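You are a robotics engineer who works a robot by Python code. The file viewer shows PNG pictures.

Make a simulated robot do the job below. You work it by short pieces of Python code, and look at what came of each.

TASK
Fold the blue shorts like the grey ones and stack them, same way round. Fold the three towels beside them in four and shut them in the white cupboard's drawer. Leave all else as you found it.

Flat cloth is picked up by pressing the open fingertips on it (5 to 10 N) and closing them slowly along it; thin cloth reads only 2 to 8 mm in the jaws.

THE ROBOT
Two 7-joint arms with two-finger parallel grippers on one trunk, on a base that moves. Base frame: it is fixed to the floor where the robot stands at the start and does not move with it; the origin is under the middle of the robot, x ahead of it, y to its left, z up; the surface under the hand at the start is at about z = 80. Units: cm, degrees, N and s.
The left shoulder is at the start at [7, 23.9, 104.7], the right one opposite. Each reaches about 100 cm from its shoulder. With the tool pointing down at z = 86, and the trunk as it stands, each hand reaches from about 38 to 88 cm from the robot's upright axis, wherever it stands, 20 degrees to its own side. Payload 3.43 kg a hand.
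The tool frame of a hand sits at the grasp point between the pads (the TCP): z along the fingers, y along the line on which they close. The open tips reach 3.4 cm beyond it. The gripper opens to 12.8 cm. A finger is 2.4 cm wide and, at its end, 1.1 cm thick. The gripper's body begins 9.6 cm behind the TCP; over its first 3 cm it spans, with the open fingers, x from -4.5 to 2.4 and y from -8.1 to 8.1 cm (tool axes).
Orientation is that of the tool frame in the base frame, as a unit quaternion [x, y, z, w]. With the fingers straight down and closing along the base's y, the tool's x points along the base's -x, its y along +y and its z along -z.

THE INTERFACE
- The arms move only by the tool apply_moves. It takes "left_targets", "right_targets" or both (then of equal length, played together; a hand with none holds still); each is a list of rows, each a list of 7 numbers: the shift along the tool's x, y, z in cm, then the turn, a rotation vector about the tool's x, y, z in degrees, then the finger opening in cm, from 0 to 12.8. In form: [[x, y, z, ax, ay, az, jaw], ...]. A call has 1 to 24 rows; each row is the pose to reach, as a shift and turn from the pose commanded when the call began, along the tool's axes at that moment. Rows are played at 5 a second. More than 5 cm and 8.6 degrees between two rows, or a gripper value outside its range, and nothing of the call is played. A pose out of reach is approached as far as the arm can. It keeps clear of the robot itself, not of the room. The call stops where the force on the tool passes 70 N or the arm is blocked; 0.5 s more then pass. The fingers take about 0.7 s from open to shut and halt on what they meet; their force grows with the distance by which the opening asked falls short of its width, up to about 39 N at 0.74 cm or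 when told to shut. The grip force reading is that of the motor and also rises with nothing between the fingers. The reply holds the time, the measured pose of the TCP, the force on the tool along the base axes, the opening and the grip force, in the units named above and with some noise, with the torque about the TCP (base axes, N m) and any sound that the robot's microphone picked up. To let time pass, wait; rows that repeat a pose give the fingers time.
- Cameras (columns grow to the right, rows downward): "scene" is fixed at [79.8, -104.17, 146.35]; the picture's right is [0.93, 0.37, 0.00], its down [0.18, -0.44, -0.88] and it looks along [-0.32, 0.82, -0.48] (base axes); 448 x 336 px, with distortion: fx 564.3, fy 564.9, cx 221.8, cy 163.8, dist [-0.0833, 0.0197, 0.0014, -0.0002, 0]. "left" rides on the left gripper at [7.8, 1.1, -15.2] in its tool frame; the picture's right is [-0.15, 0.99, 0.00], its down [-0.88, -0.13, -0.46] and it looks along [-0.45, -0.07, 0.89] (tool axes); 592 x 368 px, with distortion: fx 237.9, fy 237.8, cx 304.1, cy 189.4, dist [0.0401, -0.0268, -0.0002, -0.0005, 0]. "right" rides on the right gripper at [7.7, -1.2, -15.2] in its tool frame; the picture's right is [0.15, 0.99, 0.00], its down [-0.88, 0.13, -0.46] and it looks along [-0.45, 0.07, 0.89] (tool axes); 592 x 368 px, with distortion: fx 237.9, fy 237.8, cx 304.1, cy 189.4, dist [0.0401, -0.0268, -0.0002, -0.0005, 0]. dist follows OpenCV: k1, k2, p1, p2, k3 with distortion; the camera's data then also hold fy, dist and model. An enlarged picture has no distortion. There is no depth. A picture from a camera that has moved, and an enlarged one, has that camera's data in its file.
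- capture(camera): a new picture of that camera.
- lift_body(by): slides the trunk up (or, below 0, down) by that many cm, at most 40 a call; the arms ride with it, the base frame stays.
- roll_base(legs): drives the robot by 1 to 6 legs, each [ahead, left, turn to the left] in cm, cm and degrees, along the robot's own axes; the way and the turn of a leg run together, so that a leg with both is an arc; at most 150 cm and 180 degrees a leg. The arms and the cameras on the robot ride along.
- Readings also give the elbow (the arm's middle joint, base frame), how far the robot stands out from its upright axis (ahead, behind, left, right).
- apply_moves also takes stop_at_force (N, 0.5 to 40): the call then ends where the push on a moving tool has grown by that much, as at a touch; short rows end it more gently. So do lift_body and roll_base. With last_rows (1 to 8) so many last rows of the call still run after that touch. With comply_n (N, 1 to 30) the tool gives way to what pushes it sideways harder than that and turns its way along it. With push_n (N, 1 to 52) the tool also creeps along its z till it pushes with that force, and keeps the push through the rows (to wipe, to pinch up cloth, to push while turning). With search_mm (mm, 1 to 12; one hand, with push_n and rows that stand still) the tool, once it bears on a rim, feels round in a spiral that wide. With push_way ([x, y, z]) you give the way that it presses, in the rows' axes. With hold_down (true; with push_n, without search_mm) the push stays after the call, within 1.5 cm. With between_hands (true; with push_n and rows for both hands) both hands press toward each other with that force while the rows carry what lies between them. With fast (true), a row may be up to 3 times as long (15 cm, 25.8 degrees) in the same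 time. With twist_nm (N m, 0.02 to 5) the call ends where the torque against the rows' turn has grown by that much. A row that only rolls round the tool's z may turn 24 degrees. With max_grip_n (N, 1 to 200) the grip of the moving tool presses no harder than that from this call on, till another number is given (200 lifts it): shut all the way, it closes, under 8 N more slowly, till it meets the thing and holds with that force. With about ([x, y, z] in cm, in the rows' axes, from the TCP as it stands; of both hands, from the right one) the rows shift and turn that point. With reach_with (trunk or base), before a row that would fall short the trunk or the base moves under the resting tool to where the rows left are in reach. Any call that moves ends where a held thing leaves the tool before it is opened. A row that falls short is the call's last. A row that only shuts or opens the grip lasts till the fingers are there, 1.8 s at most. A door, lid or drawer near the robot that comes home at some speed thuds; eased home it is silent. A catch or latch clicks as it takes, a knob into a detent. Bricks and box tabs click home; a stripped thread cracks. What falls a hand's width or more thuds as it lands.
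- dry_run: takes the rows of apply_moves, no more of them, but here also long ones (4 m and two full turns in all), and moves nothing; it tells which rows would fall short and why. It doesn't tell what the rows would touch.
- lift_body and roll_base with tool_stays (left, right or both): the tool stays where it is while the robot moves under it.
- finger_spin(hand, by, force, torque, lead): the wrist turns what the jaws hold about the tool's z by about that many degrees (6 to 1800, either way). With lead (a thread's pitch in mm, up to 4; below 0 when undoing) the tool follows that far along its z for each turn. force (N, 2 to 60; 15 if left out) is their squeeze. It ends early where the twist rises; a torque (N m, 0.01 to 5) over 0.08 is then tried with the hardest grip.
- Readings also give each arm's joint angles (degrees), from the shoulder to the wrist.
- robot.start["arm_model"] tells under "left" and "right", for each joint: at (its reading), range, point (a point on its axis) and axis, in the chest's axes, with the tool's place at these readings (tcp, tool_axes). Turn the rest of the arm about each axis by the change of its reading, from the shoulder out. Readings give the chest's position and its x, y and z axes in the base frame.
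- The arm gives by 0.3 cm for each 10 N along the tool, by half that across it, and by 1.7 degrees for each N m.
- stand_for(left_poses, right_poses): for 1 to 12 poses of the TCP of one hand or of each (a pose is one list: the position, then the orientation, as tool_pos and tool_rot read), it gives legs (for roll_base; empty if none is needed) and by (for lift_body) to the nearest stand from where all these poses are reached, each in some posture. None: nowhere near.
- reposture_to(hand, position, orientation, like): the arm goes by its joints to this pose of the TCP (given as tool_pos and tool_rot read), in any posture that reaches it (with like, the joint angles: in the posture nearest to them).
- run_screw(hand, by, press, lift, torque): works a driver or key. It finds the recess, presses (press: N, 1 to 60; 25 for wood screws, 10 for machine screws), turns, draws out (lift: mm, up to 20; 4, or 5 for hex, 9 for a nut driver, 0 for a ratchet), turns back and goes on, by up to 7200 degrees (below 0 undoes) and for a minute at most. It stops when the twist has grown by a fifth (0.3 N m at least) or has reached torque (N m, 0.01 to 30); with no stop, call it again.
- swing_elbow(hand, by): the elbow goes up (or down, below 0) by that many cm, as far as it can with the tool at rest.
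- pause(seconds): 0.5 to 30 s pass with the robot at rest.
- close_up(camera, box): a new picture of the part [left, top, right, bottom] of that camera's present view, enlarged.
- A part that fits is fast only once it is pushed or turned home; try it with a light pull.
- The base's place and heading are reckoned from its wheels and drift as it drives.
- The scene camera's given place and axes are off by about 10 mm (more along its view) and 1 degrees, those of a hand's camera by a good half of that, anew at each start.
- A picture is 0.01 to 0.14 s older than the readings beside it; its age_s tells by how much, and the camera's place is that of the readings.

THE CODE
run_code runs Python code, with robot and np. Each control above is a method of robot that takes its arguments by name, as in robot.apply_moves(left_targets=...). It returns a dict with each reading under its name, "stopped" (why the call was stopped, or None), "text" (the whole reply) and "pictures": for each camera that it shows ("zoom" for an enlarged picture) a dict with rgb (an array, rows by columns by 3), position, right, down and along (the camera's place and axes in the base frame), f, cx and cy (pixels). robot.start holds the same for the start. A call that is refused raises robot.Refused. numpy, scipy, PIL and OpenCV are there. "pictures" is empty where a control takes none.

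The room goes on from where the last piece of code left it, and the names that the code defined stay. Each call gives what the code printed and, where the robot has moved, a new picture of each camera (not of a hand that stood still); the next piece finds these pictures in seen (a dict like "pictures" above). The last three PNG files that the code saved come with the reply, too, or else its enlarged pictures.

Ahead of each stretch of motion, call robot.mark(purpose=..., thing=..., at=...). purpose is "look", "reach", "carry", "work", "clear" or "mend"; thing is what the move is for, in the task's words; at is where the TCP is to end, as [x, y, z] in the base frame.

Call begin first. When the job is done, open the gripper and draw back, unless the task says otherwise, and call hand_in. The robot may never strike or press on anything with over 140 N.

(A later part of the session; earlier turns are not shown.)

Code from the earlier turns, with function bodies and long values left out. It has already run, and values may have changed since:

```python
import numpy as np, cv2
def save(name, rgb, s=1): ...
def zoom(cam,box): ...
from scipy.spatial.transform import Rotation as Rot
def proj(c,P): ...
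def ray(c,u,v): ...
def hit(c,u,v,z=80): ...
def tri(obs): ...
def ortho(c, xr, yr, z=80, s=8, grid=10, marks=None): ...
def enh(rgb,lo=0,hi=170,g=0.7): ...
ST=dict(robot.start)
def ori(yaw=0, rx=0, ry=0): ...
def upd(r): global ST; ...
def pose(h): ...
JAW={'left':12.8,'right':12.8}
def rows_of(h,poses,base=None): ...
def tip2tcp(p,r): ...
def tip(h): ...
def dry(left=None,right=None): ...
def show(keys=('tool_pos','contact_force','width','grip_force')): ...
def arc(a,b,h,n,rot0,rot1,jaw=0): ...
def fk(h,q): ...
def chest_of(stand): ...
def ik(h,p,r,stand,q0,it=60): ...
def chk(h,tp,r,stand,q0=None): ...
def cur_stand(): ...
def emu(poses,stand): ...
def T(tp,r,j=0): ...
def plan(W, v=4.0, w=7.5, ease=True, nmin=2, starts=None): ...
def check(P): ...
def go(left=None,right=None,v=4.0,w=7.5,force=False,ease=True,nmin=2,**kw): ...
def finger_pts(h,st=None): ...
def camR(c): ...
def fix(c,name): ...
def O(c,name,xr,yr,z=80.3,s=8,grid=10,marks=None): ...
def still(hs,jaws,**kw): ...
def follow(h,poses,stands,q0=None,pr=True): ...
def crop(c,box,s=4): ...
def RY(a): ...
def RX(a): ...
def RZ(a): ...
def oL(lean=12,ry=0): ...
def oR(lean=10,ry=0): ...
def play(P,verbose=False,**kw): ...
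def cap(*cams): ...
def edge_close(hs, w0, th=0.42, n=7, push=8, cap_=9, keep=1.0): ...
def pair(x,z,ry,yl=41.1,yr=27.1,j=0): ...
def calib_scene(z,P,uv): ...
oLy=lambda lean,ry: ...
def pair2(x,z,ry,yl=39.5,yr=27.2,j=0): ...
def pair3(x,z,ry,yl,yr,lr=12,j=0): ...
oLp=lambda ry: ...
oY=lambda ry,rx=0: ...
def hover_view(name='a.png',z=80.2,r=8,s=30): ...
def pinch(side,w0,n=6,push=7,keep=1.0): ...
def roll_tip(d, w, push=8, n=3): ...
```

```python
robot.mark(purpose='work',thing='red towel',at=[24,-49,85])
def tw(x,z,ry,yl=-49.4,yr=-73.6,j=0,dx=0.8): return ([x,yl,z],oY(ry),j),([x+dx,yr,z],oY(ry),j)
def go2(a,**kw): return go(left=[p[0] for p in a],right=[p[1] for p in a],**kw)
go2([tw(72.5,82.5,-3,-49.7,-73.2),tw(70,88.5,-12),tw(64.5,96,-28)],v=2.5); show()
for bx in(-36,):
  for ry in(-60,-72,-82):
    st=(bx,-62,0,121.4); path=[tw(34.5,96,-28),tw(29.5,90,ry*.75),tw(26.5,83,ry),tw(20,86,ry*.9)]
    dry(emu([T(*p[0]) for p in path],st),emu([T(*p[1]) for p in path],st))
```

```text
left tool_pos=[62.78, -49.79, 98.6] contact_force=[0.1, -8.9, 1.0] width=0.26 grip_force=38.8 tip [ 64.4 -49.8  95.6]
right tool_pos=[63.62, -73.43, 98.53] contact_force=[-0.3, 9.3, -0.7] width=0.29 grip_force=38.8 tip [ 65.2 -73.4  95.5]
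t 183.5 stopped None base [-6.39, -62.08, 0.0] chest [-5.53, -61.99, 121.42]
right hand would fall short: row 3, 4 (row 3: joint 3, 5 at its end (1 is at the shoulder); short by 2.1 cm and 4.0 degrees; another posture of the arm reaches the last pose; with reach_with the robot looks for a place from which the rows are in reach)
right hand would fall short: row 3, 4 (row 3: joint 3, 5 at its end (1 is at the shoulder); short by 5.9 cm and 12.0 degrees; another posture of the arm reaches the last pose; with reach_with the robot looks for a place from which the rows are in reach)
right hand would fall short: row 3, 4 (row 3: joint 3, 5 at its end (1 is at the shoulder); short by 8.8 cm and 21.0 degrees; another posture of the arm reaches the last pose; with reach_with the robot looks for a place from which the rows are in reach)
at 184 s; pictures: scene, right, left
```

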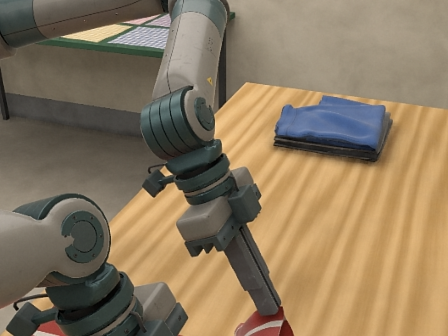

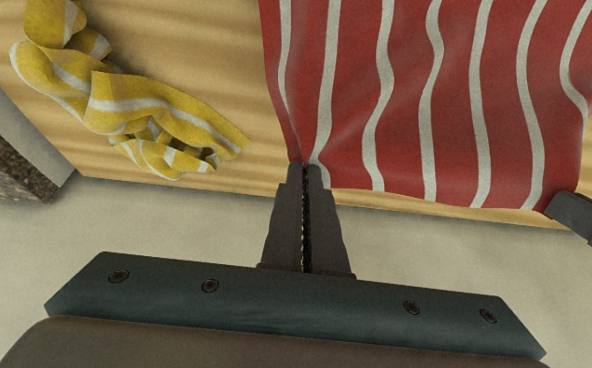

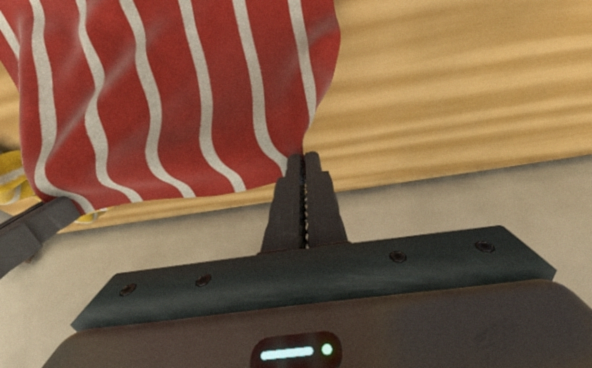

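```python
go2([tw(64,96.3,-30,-50.1,-73.0)],v=1); show()
for bz in(112,105,98):
  for ry in(-65,-80):
    st=(-36,-62,0,bz); path=[tw(34.5,96,-30,-50.1,-73),tw(29.5,90,ry*.75,-50.1,-73),tw(26.5,83,ry,-50.1,-73),tw(20,86,ry*.9,-50.1,-73)]
    print(bz,ry,end=' '); dry(emu([T(*p[0]) for p in path],st),emu([T(*p[1]) for p in path],st))
```

```text
left tool_pos=[62.32, -49.94, 99.24] contact_force=[-1.1, -5.6, 1.1] width=0.21 grip_force=38.6 tip [ 64.  -49.9  96.3]
right tool_pos=[63.13, -73.05, 99.26] contact_force=[-0.3, 6.8, -1.0] width=0.26 grip_force=39.1 tip [ 64.8 -73.1  96.3]
t 184.6 stopped None base [-6.39, -62.08, 0.0] chest [-5.55, -61.98, 121.43]
112 -65 left hand would fall short: row 4 (row 4: joint 4 at its end (1 is at the shoulder); short by 0.4 cm and 0.0 degrees; the last pose is in reach with the trunk moved by 5.0 cm; with reach_with the robot looks for a place from which the rows are in reach)
112 -80 right hand would fall short: row 3, 4 (row 3: joint 3, 5 at its end (1 is at the shoulder); short by 5.0 cm and 12.0 degrees; another posture of the arm reaches the last pose; with reach_with the robot looks for a place from which the rows are in reach)
105 -65 left hand would fall short: row 4 (row 4: joint 4 at its end (1 is at the shoulder); short by 3.0 cm and 3.0 degrees; the last pose is in reach with the trunk moved by 10.0 cm; with reach_with the robot looks for a place from which the rows are in reach)
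right hand would fall short: row 4 (row 4: joint 4 at its end (1 is at the shoulder); short by 1.8 cm and 2.0 degrees; the last pose is in reach with the trunk moved by 10.0 cm; with reach_with the robot looks for a place from which the rows are in reach)
105 -80 left hand would fall short: row 4 (row 4: joint 4, 6 at its end (1 is at the shoulder); short by 3.1 cm and 3.0 degrees; the last pose is in reach with the trunk moved by 10.0 cm; with reach_with the robot looks for a place from which the rows are in reach)
right hand would fall short: row 3, 4 (row 3: joint 3, 5 at its end (1 is at the shoulder); short by 2.5 cm and 6.0 degrees; the last pose is in reach with the trunk moved by 5.0 cm; with reach_with the robot looks for a place from which the rows are in reach)
98 -65 left hand would fall short: row 4 (row 4: joint 4 at its end (1 is at the shoulder); short by 4.3 cm and 3.0 degrees; the last pose is in reach with the trunk moved by -15.0 cm; with reach_with the robot looks for a place from which the rows are in reach)
right hand would fall short: row 4 (row 4: joint 4 at its end (1 is at the shoulder); short by 2.8 cm and 2.0 degrees; the last pose is in reach with the trunk moved by -10.0 cm; with reach_with the robot looks for a place from which the rows are in reach)
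98 -80 left hand would fall short: row 4 (row 4: joint 4 at its end (1 is at the shoulder); short by 5.6 cm and 6.0 degrees; the last pose is in reach with the trunk moved by 15.0 cm; with reach_with the robot looks for a place from which the rows are in reach)
right hand would fall short: row 4 (row 4: joint 4 at its end (1 is at the shoulder); short by 4.6 cm and 5.0 degrees; the last pose is in reach with the trunk moved by 15.0 cm; with reach_with the robot looks for a place from which the rows are in reach)
at 185 s; pictures: scene, right, left
```

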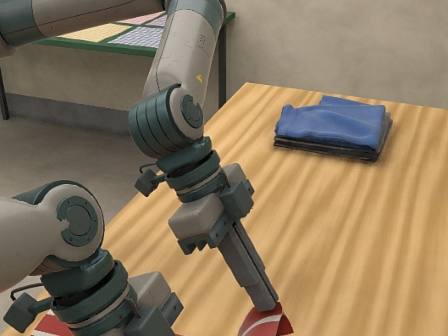

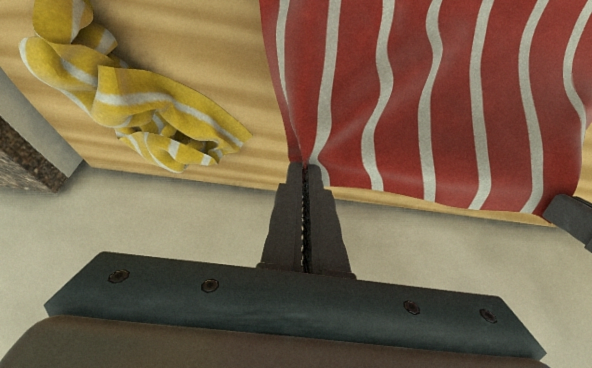

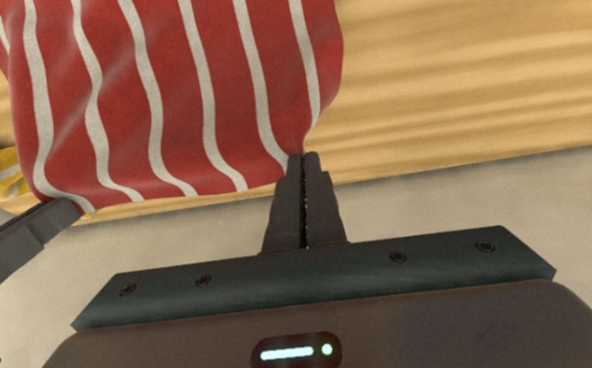

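```python
go2([tw(64,96.3,-32,-50.7,-72.3)],v=1); print(ST['left_contact_force'],ST['right_contact_force'])
r=upd(robot.roll_base(legs=[[-29,0,0]])); show()
S17=cap('left','right')
save('a.png',np.hstack([O(S17['left'],'left',(15,65),(-90,-35),z=80.2,s=10,grid=5),O(S17['right'],'right',(15,65),(-90,-35),z=80.2,s=10,grid=5)]))
```

```text
[-0.8, 0.6, 0.7] [-0.4, 0.5, -0.6]
left tool_pos=[33.78, -50.45, 99.3] contact_force=[-0.2, 0.2, 0.5] width=0.18 grip_force=38.5 tip [ 35.6 -50.4  96.4]
right tool_pos=[34.69, -72.45, 99.31] contact_force=[-0.3, 0.9, -0.7] width=0.26 grip_force=39.0 tip [ 36.5 -72.5  96.4]
t 189.2 stopped None base [-34.4, -61.95, -0.2] chest [-33.94, -62.15, 121.43]
at 190 s; pictures: scene, right, left, a.png
```

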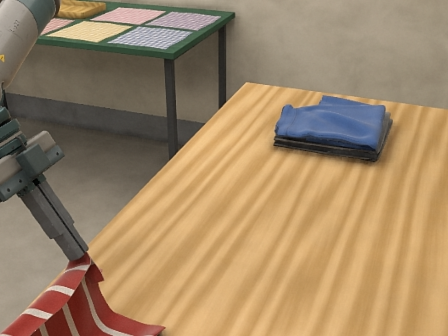

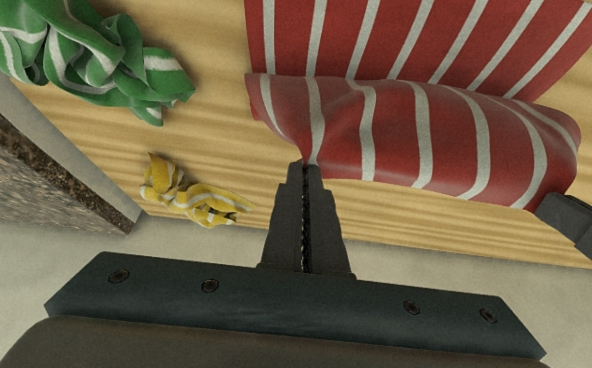

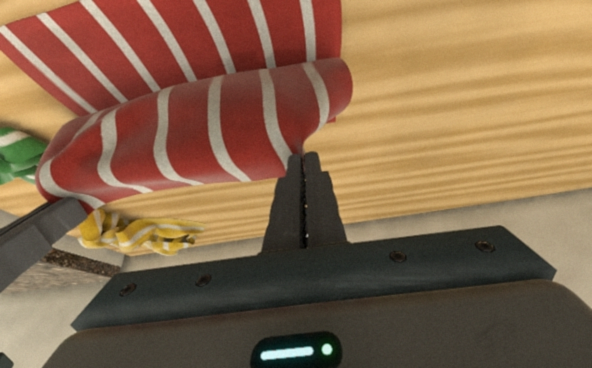

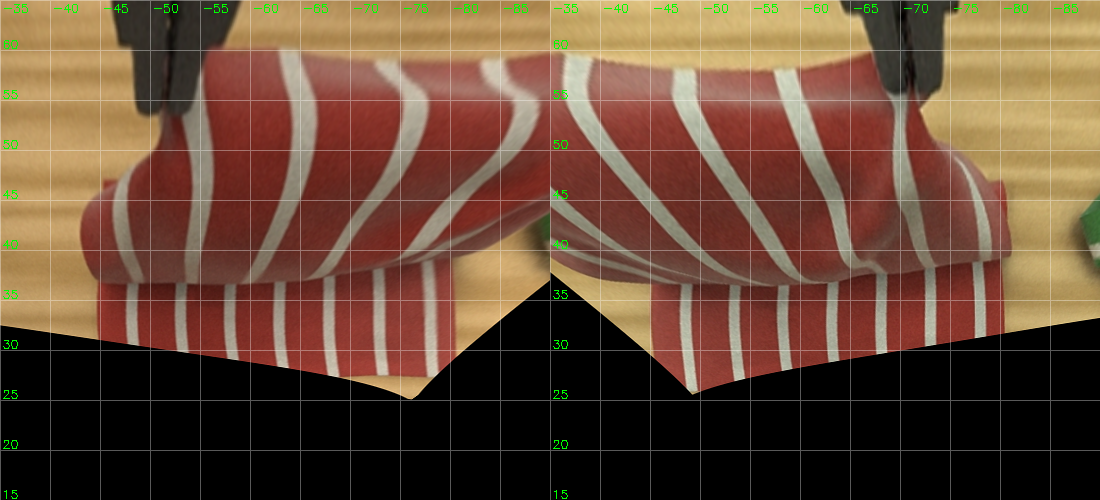

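```python
robot.mark(purpose='work',thing='red towel',at=[25,-50,85])
Y=(-50.6,-72.5)
go2([tw(46,102.5,-34,*Y,dx=1.2),tw(57.5,102.3,-38,*Y,dx=1.2),tw(55,100.8,-40,*Y,dx=1.2),tw(49,99,-44,*Y,dx=1.2),tw(43,95.3,-50,*Y,dx=1.2),tw(36,89,-55,*Y,dx=1.2)],v=2.5); show()
S17=cap('left','right')
save('a.png',np.hstack([O(S17['left'],'left',(15,65),(-90,-35),z=80.6,s=10,grid=5),O(S17['right'],'right',(15,65),(-90,-35),z=80.6,s=10,grid=5)]))
```

```text
left tool_pos=[33.26, -50.6, 90.9] contact_force=[-0.8, 1.5, 0.8] width=0.18 grip_force=39.0 tip [ 36.  -50.6  89. ]
right tool_pos=[34.47, -72.48, 90.86] contact_force=[-0.4, 0.0, 0.2] width=0.26 grip_force=39.2 tip [ 37.3 -72.5  88.9]
t 194.7 stopped None base [-34.41, -61.95, -0.2] chest [-33.86, -62.15, 121.61]
at 195 s; pictures: scene, right, left, a.png
```

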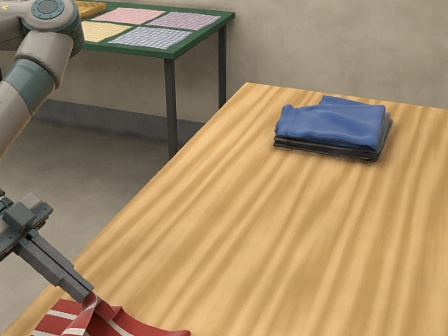

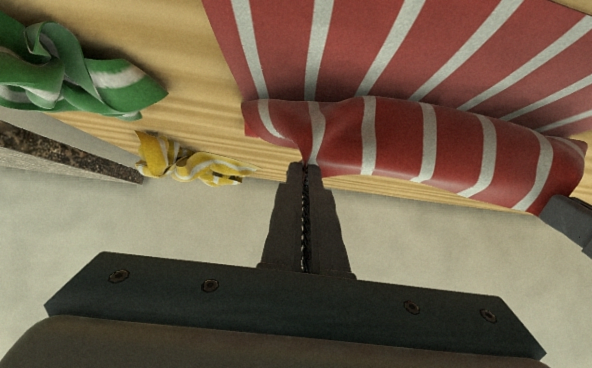

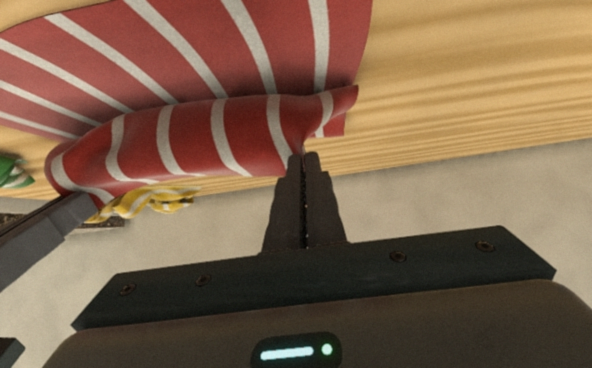

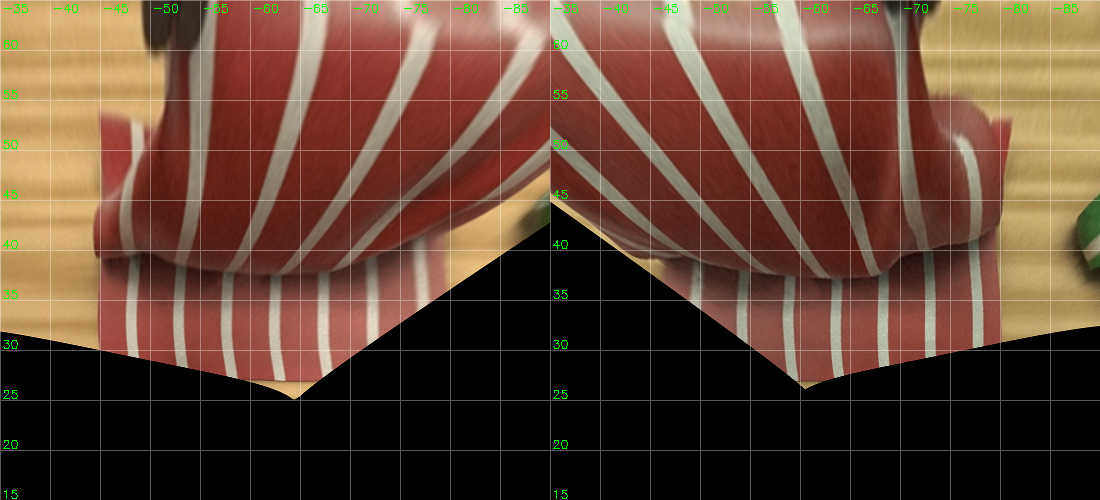

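```python
go2([tw(31,84.8,-57,*Y,dx=1.2),tw(27.3,82.6,-57,*Y,dx=1.2)],v=2)
S17=cap('left','right')
save('b.png',np.hstack([S17['left']['rgb'],S17['right']['rgb']]))
robot.mark(purpose='clear',thing='red towel',at=[25,-46,95])
go2([tw(27,82.4,-57,-49.8,-73.3,2.0,dx=1.2),tw(26.3,82.2,-57,-47,-76,2.6,dx=1.2),tw(23.5,83.5,-54,-46,-77,2.6,dx=1.2),tw(27,93,-25,-46,-77,4,dx=1.2)],v=2.5); show()
S17=cap('left','right')
save('a.png',np.hstack([O(S17['left'],'left',(15,65),(-90,-35),z=80.6,s=10,grid=5),O(S17['right'],'right',(15,65),(-90,-35),z=80.6,s=10,grid=5)]))
```

```text
DRY: right hand would fall short: row 7 (row 7: joint 3, 5 at its end (1 is at the shoulder); short by 0.8 cm and 1.0 degrees; another posture of the arm reaches the last pose; with reach_with the robot looks for a place from which the rows are in reach) of 7
Traceback (most recent call last):
  File "code82", line 2, in <module>
    go2([tw(31,84.8,-57,*Y,dx=1.2),tw(27.3,82.6,-57,*Y,dx=1.2)],v=2)
    ~~~^^^^^^^^^^^^^^^^^^^^^^^^^^^^^^^^^^^^^^^^^^^^^^^^^^^^^^^^^^^^^
  File "code78", line 4, in go2
    def go2(a,**kw): return go(left=[p[0] for p in a],right=[p[1] for p in a],**kw)
                            ~~^^^^^^^^^^^^^^^^^^^^^^^^^^^^^^^^^^^^^^^^^^^^^^^^^^^^^
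  File "code10", line 52, in go
    if not check(P) and not force: raise RuntimeError('not in reach')
                                   ^^^^^^^^^^^^^^^^^^^^^^^^^^^^^^^^^^
RuntimeError: not in reach
at 195 s; pictures: scene
```

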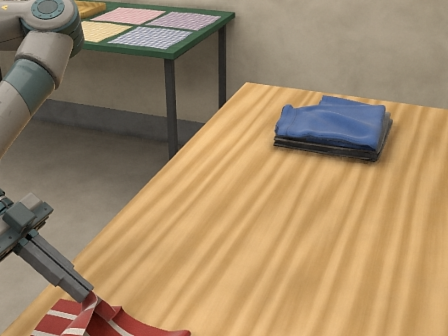

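```python
robot.mark(purpose='work',thing='red towel',at=[25,-50,85])
go2([tw(31,84.8,-54,*Y,dx=1.2),tw(27.3,82.6,-52,*Y,dx=1.2)],v=2)
S17=cap('left','right')
save('b.png',np.hstack([S17['left']['rgb'],S17['right']['rgb']]))
robot.mark(purpose='clear',thing='red towel',at=[25,-46,95])
go2([tw(27,82.4,-51,-49.8,-73.3,2.0,dx=1.2),tw(26.3,82.2,-50,-47,-76,2.6,dx=1.2),tw(23.5,83.5,-45,-46,-77,2.6,dx=1.2),tw(29,94,-20,-46,-77,4,dx=1.2)],v=2.5); show()
S17=cap('left','right')
save('a.png',np.hstack([O(S17['left'],'left',(15,65),(-90,-35),z=80.6,s=10,grid=5),O(S17['right'],'right',(15,65),(-90,-35),z=80.6,s=10,grid=5)]))
```

```text
left tool_pos=[27.85, -45.94, 97.15] contact_force=[0.2, 0.2, 0.5] width=3.85 grip_force=0.0 tip [ 29. -46.  94.]
right tool_pos=[29.12, -76.99, 97.25] contact_force=[-0.9, 0.6, -0.9] width=4.11 grip_force=0.2 tip [ 30.3 -77.   94.1]
t 199.7 stopped None base [-34.41, -61.95, -0.2] chest [-33.88, -62.14, 121.37]
at 200 s; pictures: scene, right, left, b.png, a.png
```

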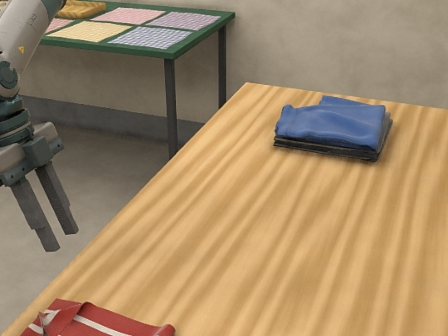

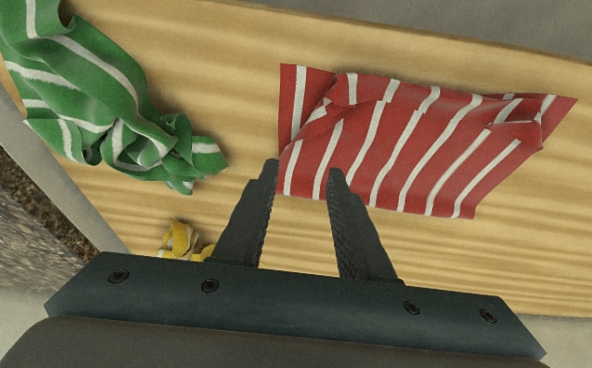

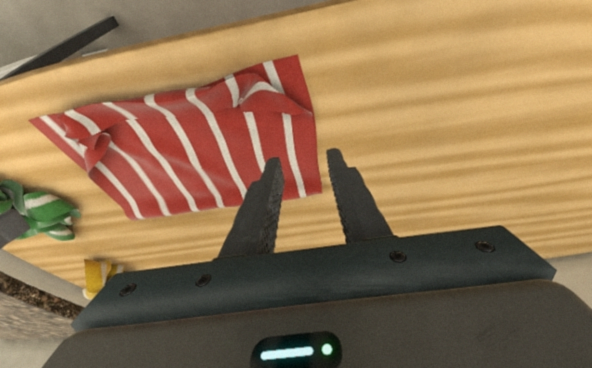

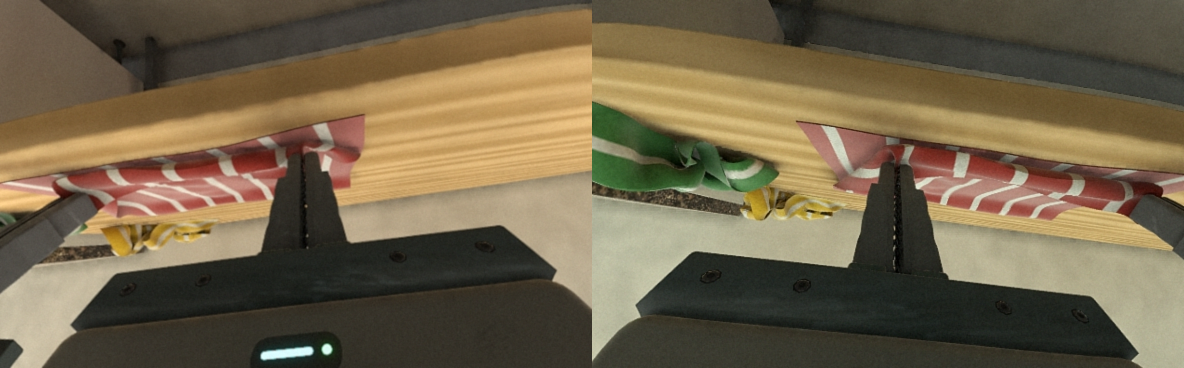

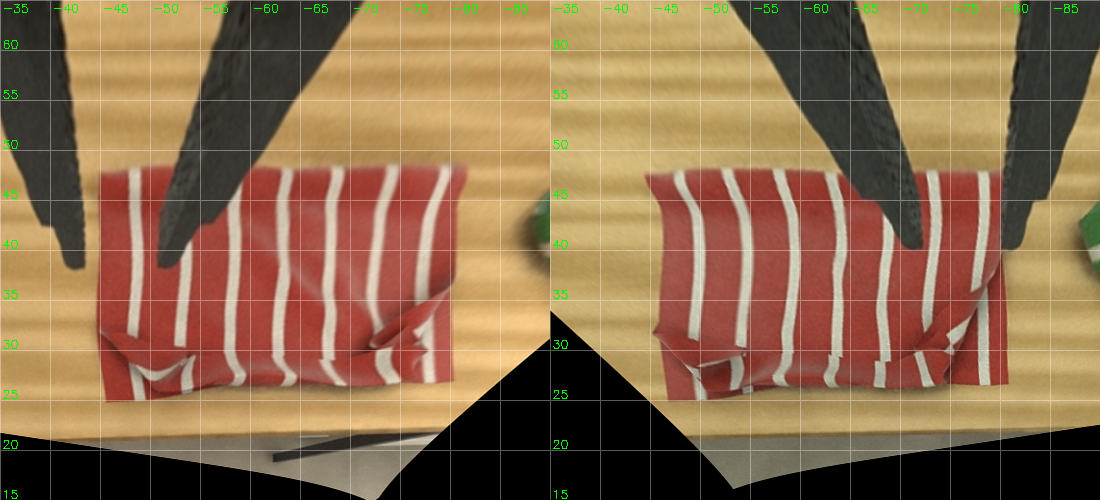

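```python
save('a.png',zoom('left',[170,40,340,146])['rgb'],2); save('b.png',zoom('right',[270,50,440,156])['rgb'],2); save('c.png',zoom('scene',[10,270,190,336])['rgb'],2.5)
```

```text
at 200 s; pictures: a.png, b.png, c.png
```

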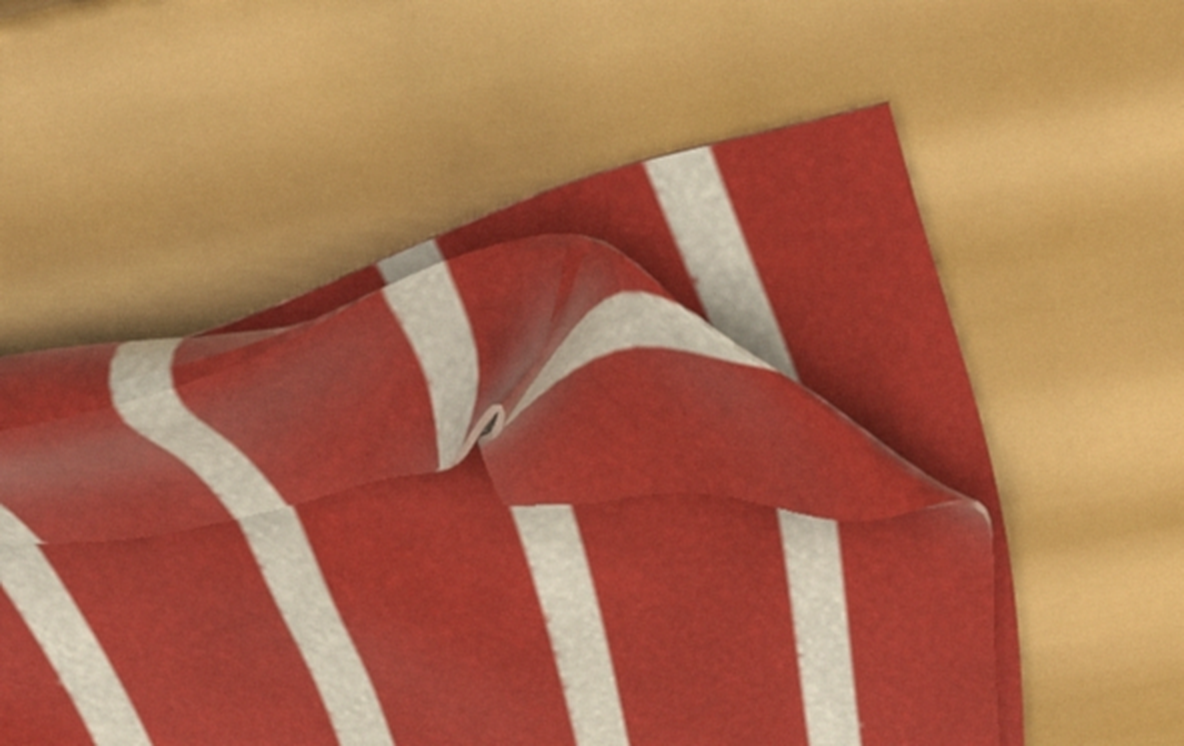

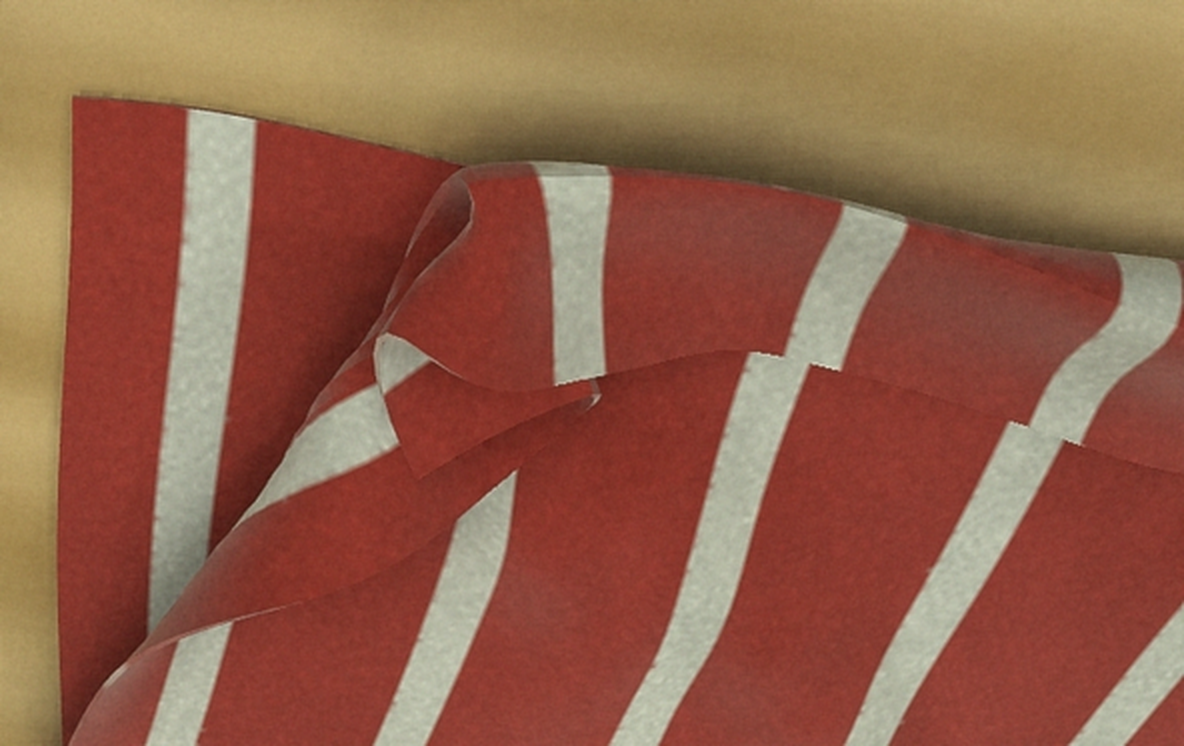

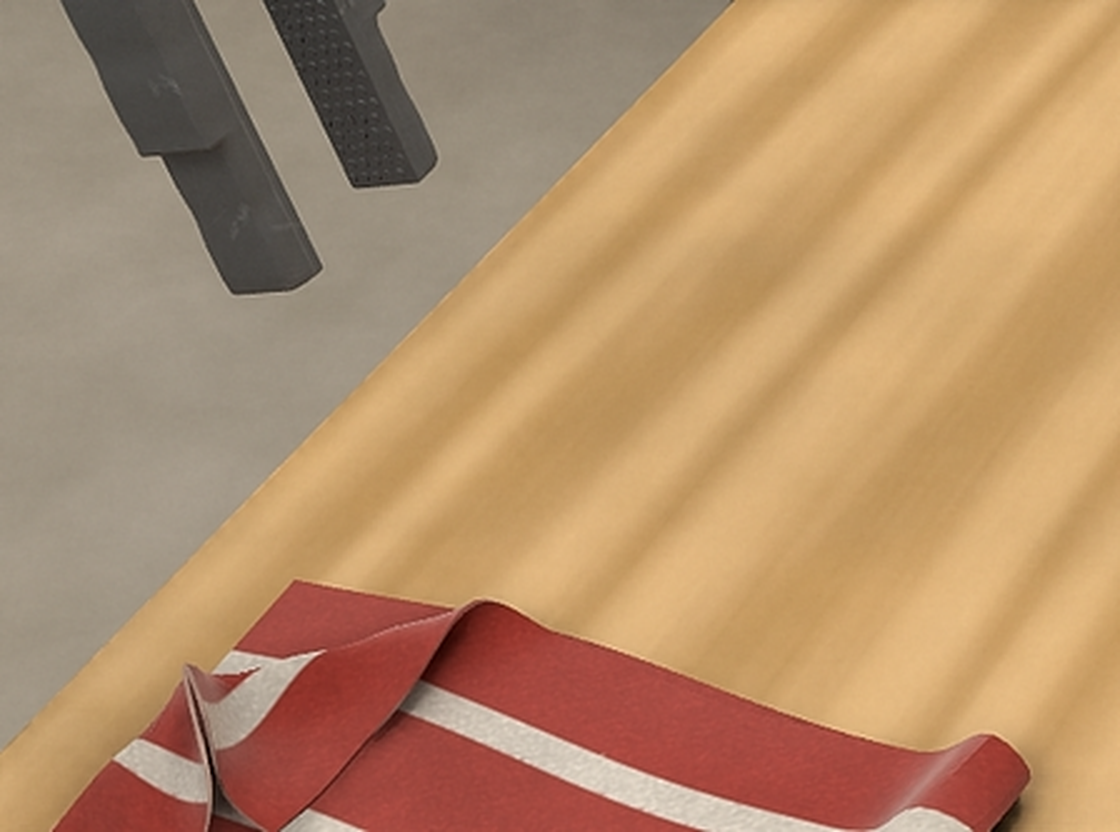

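```python
robot.mark(purpose='mend',thing='red towel',at=[25.2,-47.9,83.6])
go(left=[([25,-47.9,84],oY(0),3.8)],right=[([26.4,-78,84],oY(0),3.8)],v=3); show(); print(ST['left_torque'],ST['right_torque'])
hover_view(z=80.15,r=7,s=36)
```

```text
left tool_pos=[25.0, -47.91, 87.41] contact_force=[0.4, -0.7, 0.3] width=3.85 grip_force=0.0 tip [ 25.  -47.9  84. ]
right tool_pos=[26.31, -78.04, 87.35] contact_force=[-0.4, 0.7, 0.0] width=3.82 grip_force=0.1 tip [ 26.3 -78.   84. ]
t 201.3 stopped None base [-34.41, -61.95, -0.2] chest [-33.83, -62.16, 121.38]
[0.13, 0.08, -0.01] [-0.12, -0.04, 0.04]
at 201 s; pictures: scene, right, left, a.png
```

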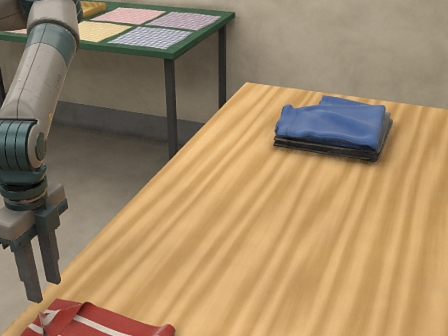

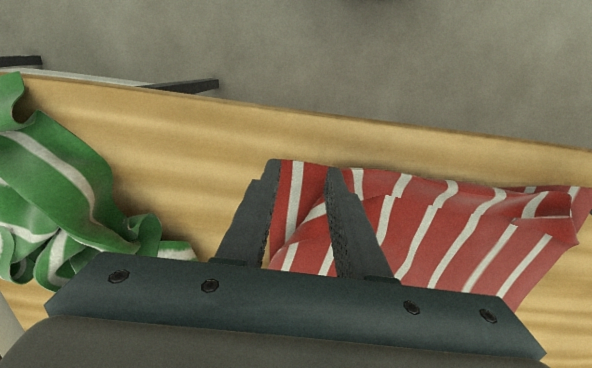

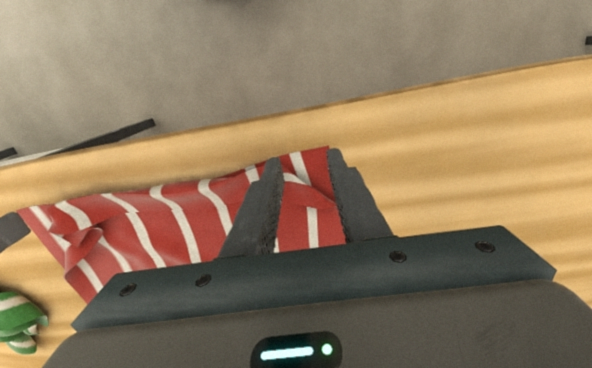

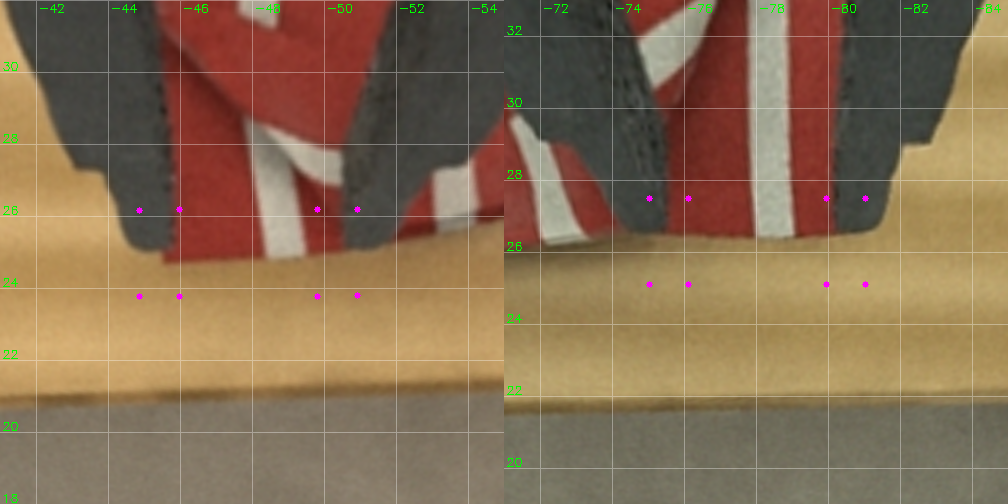

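```python
def land(tg,w,push=8,zt=80.35,bias=None,v=1.5,n=5):
    # tg: {hand:(xy,rot)}; go down from the hover, press, share the load between the two fingertips
    T0={h:np.array(ST[h+'_torque']) for h in tg}; F0={h:np.array(ST[h+'_contact_force']) for h in tg}
    W={h:(w[h] if isinstance(w,dict) else w) for h in tg}
    go(**{h:[([*xy,zt[h] if isinstance(zt,dict) else zt],r,W[h])] for h,(xy,r) in tg.items()},v=v)
    still(list(tg),{h:[W[h]]*n for h in tg},push_n=push)
    for k in range(3):
        d={}; low=False
        for h in tg:
            F=np.array(ST[h+'_contact_force'])-F0[h]; M=np.array(ST[h+'_torque'])-T0[h]; p,r=pose(h)
            M=M-np.cross(r.apply([0,0,0.034]),F); off=-(r.inv().apply(M)[0])/max(F[2],1)*100   # load offset along tool y, cm
            half=W[h]/2+0.4; print(h,'F %.1f'%F[2],'offset %.1f of %.1f'%(off,half),'tip',tip(h).round(2))
            if F[2]<4.5: low=True; d[h]=0
            else: d[h]=0 if abs(off)<0.45*half else -np.sign(off)*(0.3 if abs(off)<0.8*half else 0.55)
        if not low and not any(d.values()): break
        roll_tip(d,W,push=push,n=3 if not low else 4)
def jz(name='a.png'): save(name,np.hstack([zoom('left',[224,100,384,200])['rgb'],zoom('right',[224,100,384,200])['rgb']]))
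land({'left':((25.0,-48.1),oY(0,0.2)),'right':((26.6,-78.0),oY(0,-0.3))},3.8,zt=80.25)
jz('b.png')
```

```text
['left_mean force: [-0.3, 0.8, 6.73]', 'right_mean force: [-1.16, -0.52, 6.15]']
left F 7.4 offset -4.6 of 2.3 tip [ 25.01 -48.09  80.33]
right F 8.6 offset 3.4 of 2.3 tip [ 26.65 -77.98  80.1 ]
left F 7.1 offset -5.5 of 2.3 tip [ 25.02 -48.09  80.32]
right F 8.4 offset 3.3 of 2.3 tip [ 26.65 -77.98  80.1 ]
left F 6.8 offset -4.5 of 2.3 tip [ 25.02 -48.08  80.25]
right F 8.0 offset 0.8 of 2.3 tip [ 26.65 -78.    80.09]
at 206 s; pictures: scene, right, left, b.png
```

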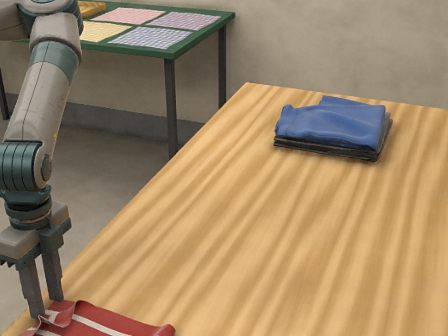

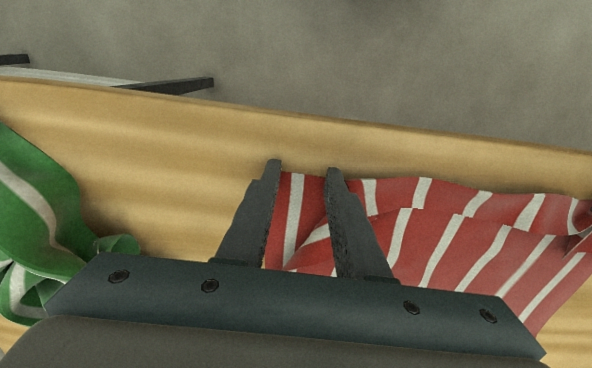

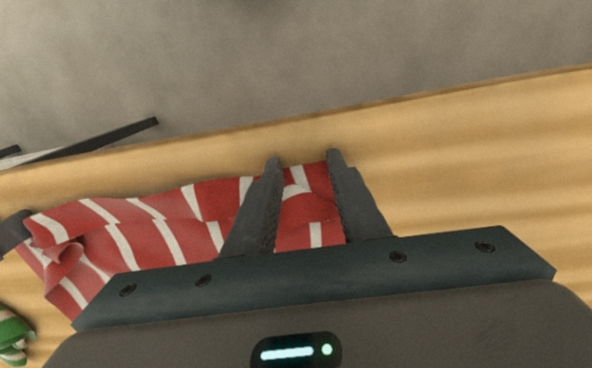

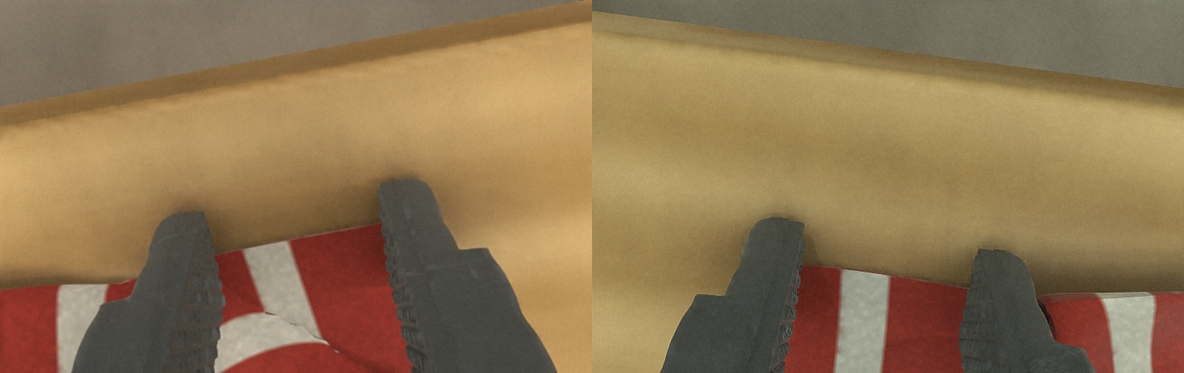

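```python
go(left=[([24.7,-48,81.3],oY(0,0.3),3.8),([23.0,-48,81.3],oY(0,0.3),3.8),([23.2,-48,80.3],oY(0,0.3),3.8),([25.0,-48,80.3],oY(0,0.3),3.8)],v=0.7); show(); print(ST['left_torque'],ST['right_torque'])
r=still(['left'],[3.8]*6,push_n=8); show(); print(ST['left_torque'],ST['right_torque'])
for h in('left','right'): print(h,'y-axis slope deg',np.degrees(pose(h)[1].as_matrix()[2,1]).round(2))
jz()
```

```text
left tool_pos=[24.92, -48.06, 83.45] contact_force=[-0.4, -0.9, 1.6] width=3.85 grip_force=0.0 tip [ 24.9 -48.1  80.1]
right tool_pos=[26.64, -78.02, 83.49] contact_force=[-2.2, -0.2, 8.3] width=3.8 grip_force=0.0 tip [ 26.7 -78.   80.1]
t 209.4 stopped None base [-34.41, -61.95, -0.2] chest [-33.96, -62.14, 121.38]
[0.14, 0.01, -0.02] [-0.02, -0.12, 0.01]
['left_mean force: [-2.62, -0.44, 7.0]', 'right_mean force: [-1.41, 0.03, 7.72]']
left tool_pos=[24.93, -48.04, 83.44] contact_force=[-3.1, -0.2, 8.0] width=3.85 grip_force=0.0 tip [ 24.9 -48.   80. ]
right tool_pos=[26.63, -78.02, 83.49] contact_force=[-1.5, -0.4, 7.9] width=3.8 grip_force=0.1 tip [ 26.7 -78.   80.1]
t 210.8 stopped None base [-34.41, -61.95, -0.2] chest [-34.04, -62.15, 121.38]
[0.15, 0.0, -0.02] [0.01, -0.14, 0.0]
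left y-axis slope deg -0.0
right y-axis slope deg 0.57
at 211 s; pictures: scene, a.png
```

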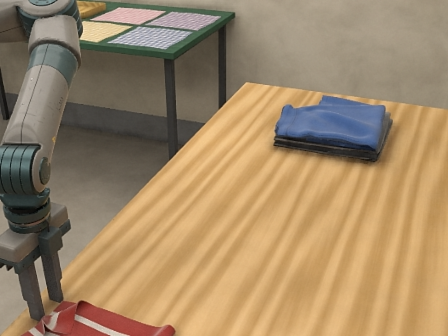

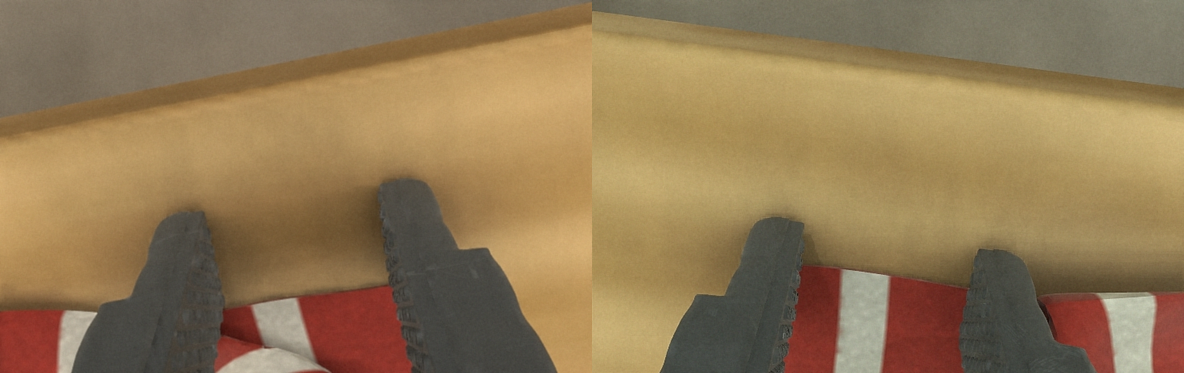

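```python
def cmd_pose(h):
    p,r=pose(h); F=np.array(ST[h+'_contact_force'],float)
    if np.linalg.norm(F)>3.5:
        z=r.apply([0,0,1]); Fa=(F@z)*z; p=p-0.03*Fa-0.015*(F-Fa)
    return p,r
def rows_of(h,poses,base=None):
    p0,r0=base or cmd_pose(h); out=[]
    for p,r,j in poses:
        out.append([*map(float,r0.inv().apply(np.array(p,float)-p0)),*map(float,np.degrees((r0.inv()*r).as_rotvec())),float(np.clip(j,0,12.8))])
    return out
go(left=[([24.8,-48,80.6],oY(0,0.1),3.8),([26.2,-48,80.5],oY(0,0.1),3.8),([26.2,-48,80.2],oY(0,0.1),3.8)],v=0.5); show()
r=still(['left'],[3.8]*6,push_n=8); show(); print(ST['left_torque'],ST['right_torque'])
jz()
```

```text
left tool_pos=[26.24, -47.96, 83.54] contact_force=[0.5, -0.6, 1.4] width=3.85 grip_force=0.0 tip [ 26.2 -47.9  80.1]
right tool_pos=[26.65, -78.02, 83.49] contact_force=[-1.8, -0.1, 8.1] width=3.8 grip_force=0.0 tip [ 26.7 -78.   80.1]
t 212.6 stopped None base [-34.41, -61.95, -0.2] chest [-33.94, -62.14, 121.38]
['left_mean force: [-0.34, 0.07, 5.67]', 'right_mean force: [-1.42, -0.11, 7.7]']
left tool_pos=[26.23, -47.98, 83.44] contact_force=[-1.1, -0.7, 8.3] width=3.85 grip_force=0.1 tip [ 26.2 -48.   80. ]
right tool_pos=[26.64, -78.02, 83.49] contact_force=[-1.2, 0.2, 8.0] width=3.8 grip_force=0.0 tip [ 26.7 -78.   80.1]
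t 213.9 stopped None base [-34.41, -61.95, -0.2] chest [-34.03, -62.15, 121.39]
[0.06, 0.18, -0.01] [-0.05, -0.1, 0.01]
at 214 s; pictures: scene, left, a.png
```

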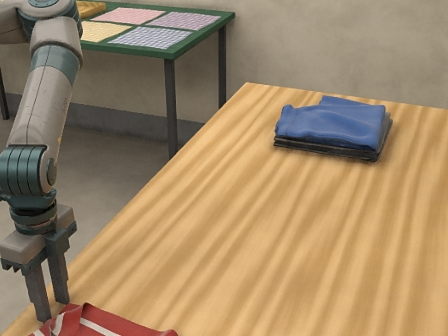

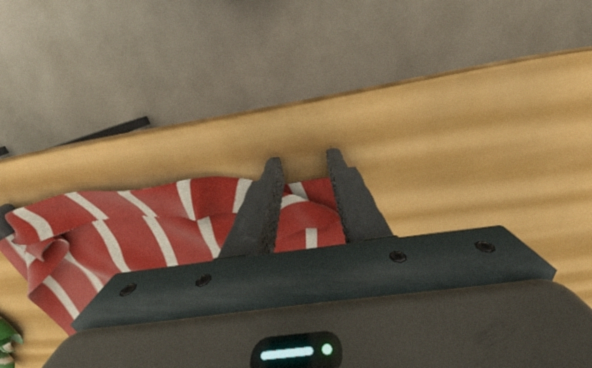

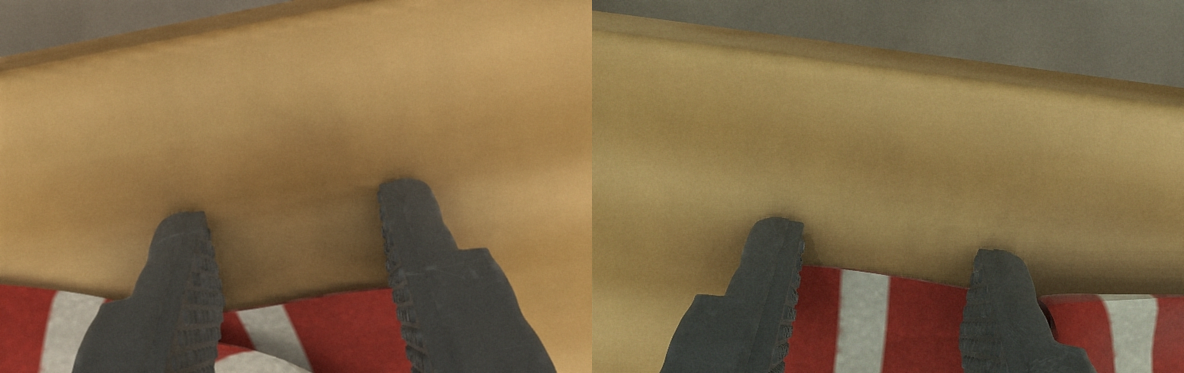

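```python
go(left=[([26,-48,81.5],oY(0,0),3.8),([27.3,-47.8,83],oY(0,-2),3.6)],v=1.2); print(ST['left_torque'])
c=cap('left')['left']; save('a.png',O(c,'left',(22,36),(-56,-40),z=80.2,s=44,grid=1,marks=finger_pts('left')))
```

```text
[0.11, -0.04, 0.0]
at 215 s; pictures: scene, left, a.png
```

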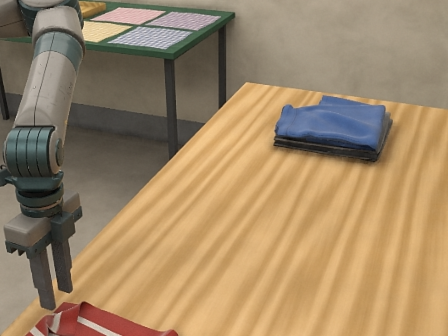

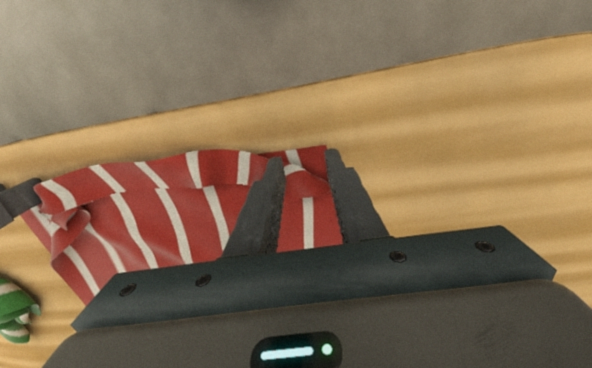

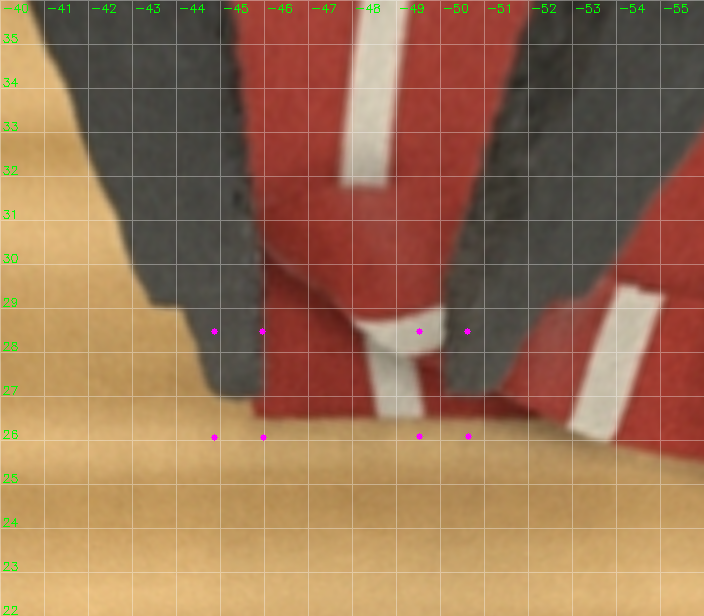

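```python
go(left=[([26.7,-48.2,81.6],oY(0,-2.2),3.6),([26.7,-48.2,80.35],oY(0,-2.2),3.6)],v=1.0)
r=still(['left'],[3.6]*6,push_n=8); print(ST['left_torque'],ST['left_contact_force'],tip('left'))
a={'left_targets':[],'right_targets':[]}
for i,f in enumerate(list(np.linspace(1,0,9)[1:])+[0,0]):
    a['left_targets'].append([0,-(3.6-max(3.6*f,0.4))/2,0,min(i,6)*0.35,0,0.3*(i%2),3.6*f])
    a['right_targets'].append([0,0.7*(3.8-max(3.8*f,0.4))/2,0,0,0,0.3*(i%2),3.8*f])
upd(robot.apply_moves(**a,push_n=8)); JAW['left']=JAW['right']=0; show(); jz()
```

```text
['left_mean force: [-0.52, 0.0, 5.95]', 'right_mean force: [-1.64, -0.09, 7.88]']
[0.25, -0.01, 0.01] [-0.9, 0.5, 8.0] [ 26.75372418 -48.25913914  80.28248109]
left tool_pos=[26.82, -49.74, 83.66] contact_force=[-0.2, 1.4, 6.7] width=0.26 grip_force=6.1 tip [ 26.8 -50.   80.3]
right tool_pos=[26.69, -76.91, 83.5] contact_force=[-0.5, -2.3, 8.3] width=0.0 grip_force=0.1 tip [ 26.7 -76.9  80.1]
t 220.3 stopped None base [-34.41, -61.95, -0.2] chest [-33.98, -62.15, 121.28]
at 220 s; pictures: scene, right, left, a.png
```

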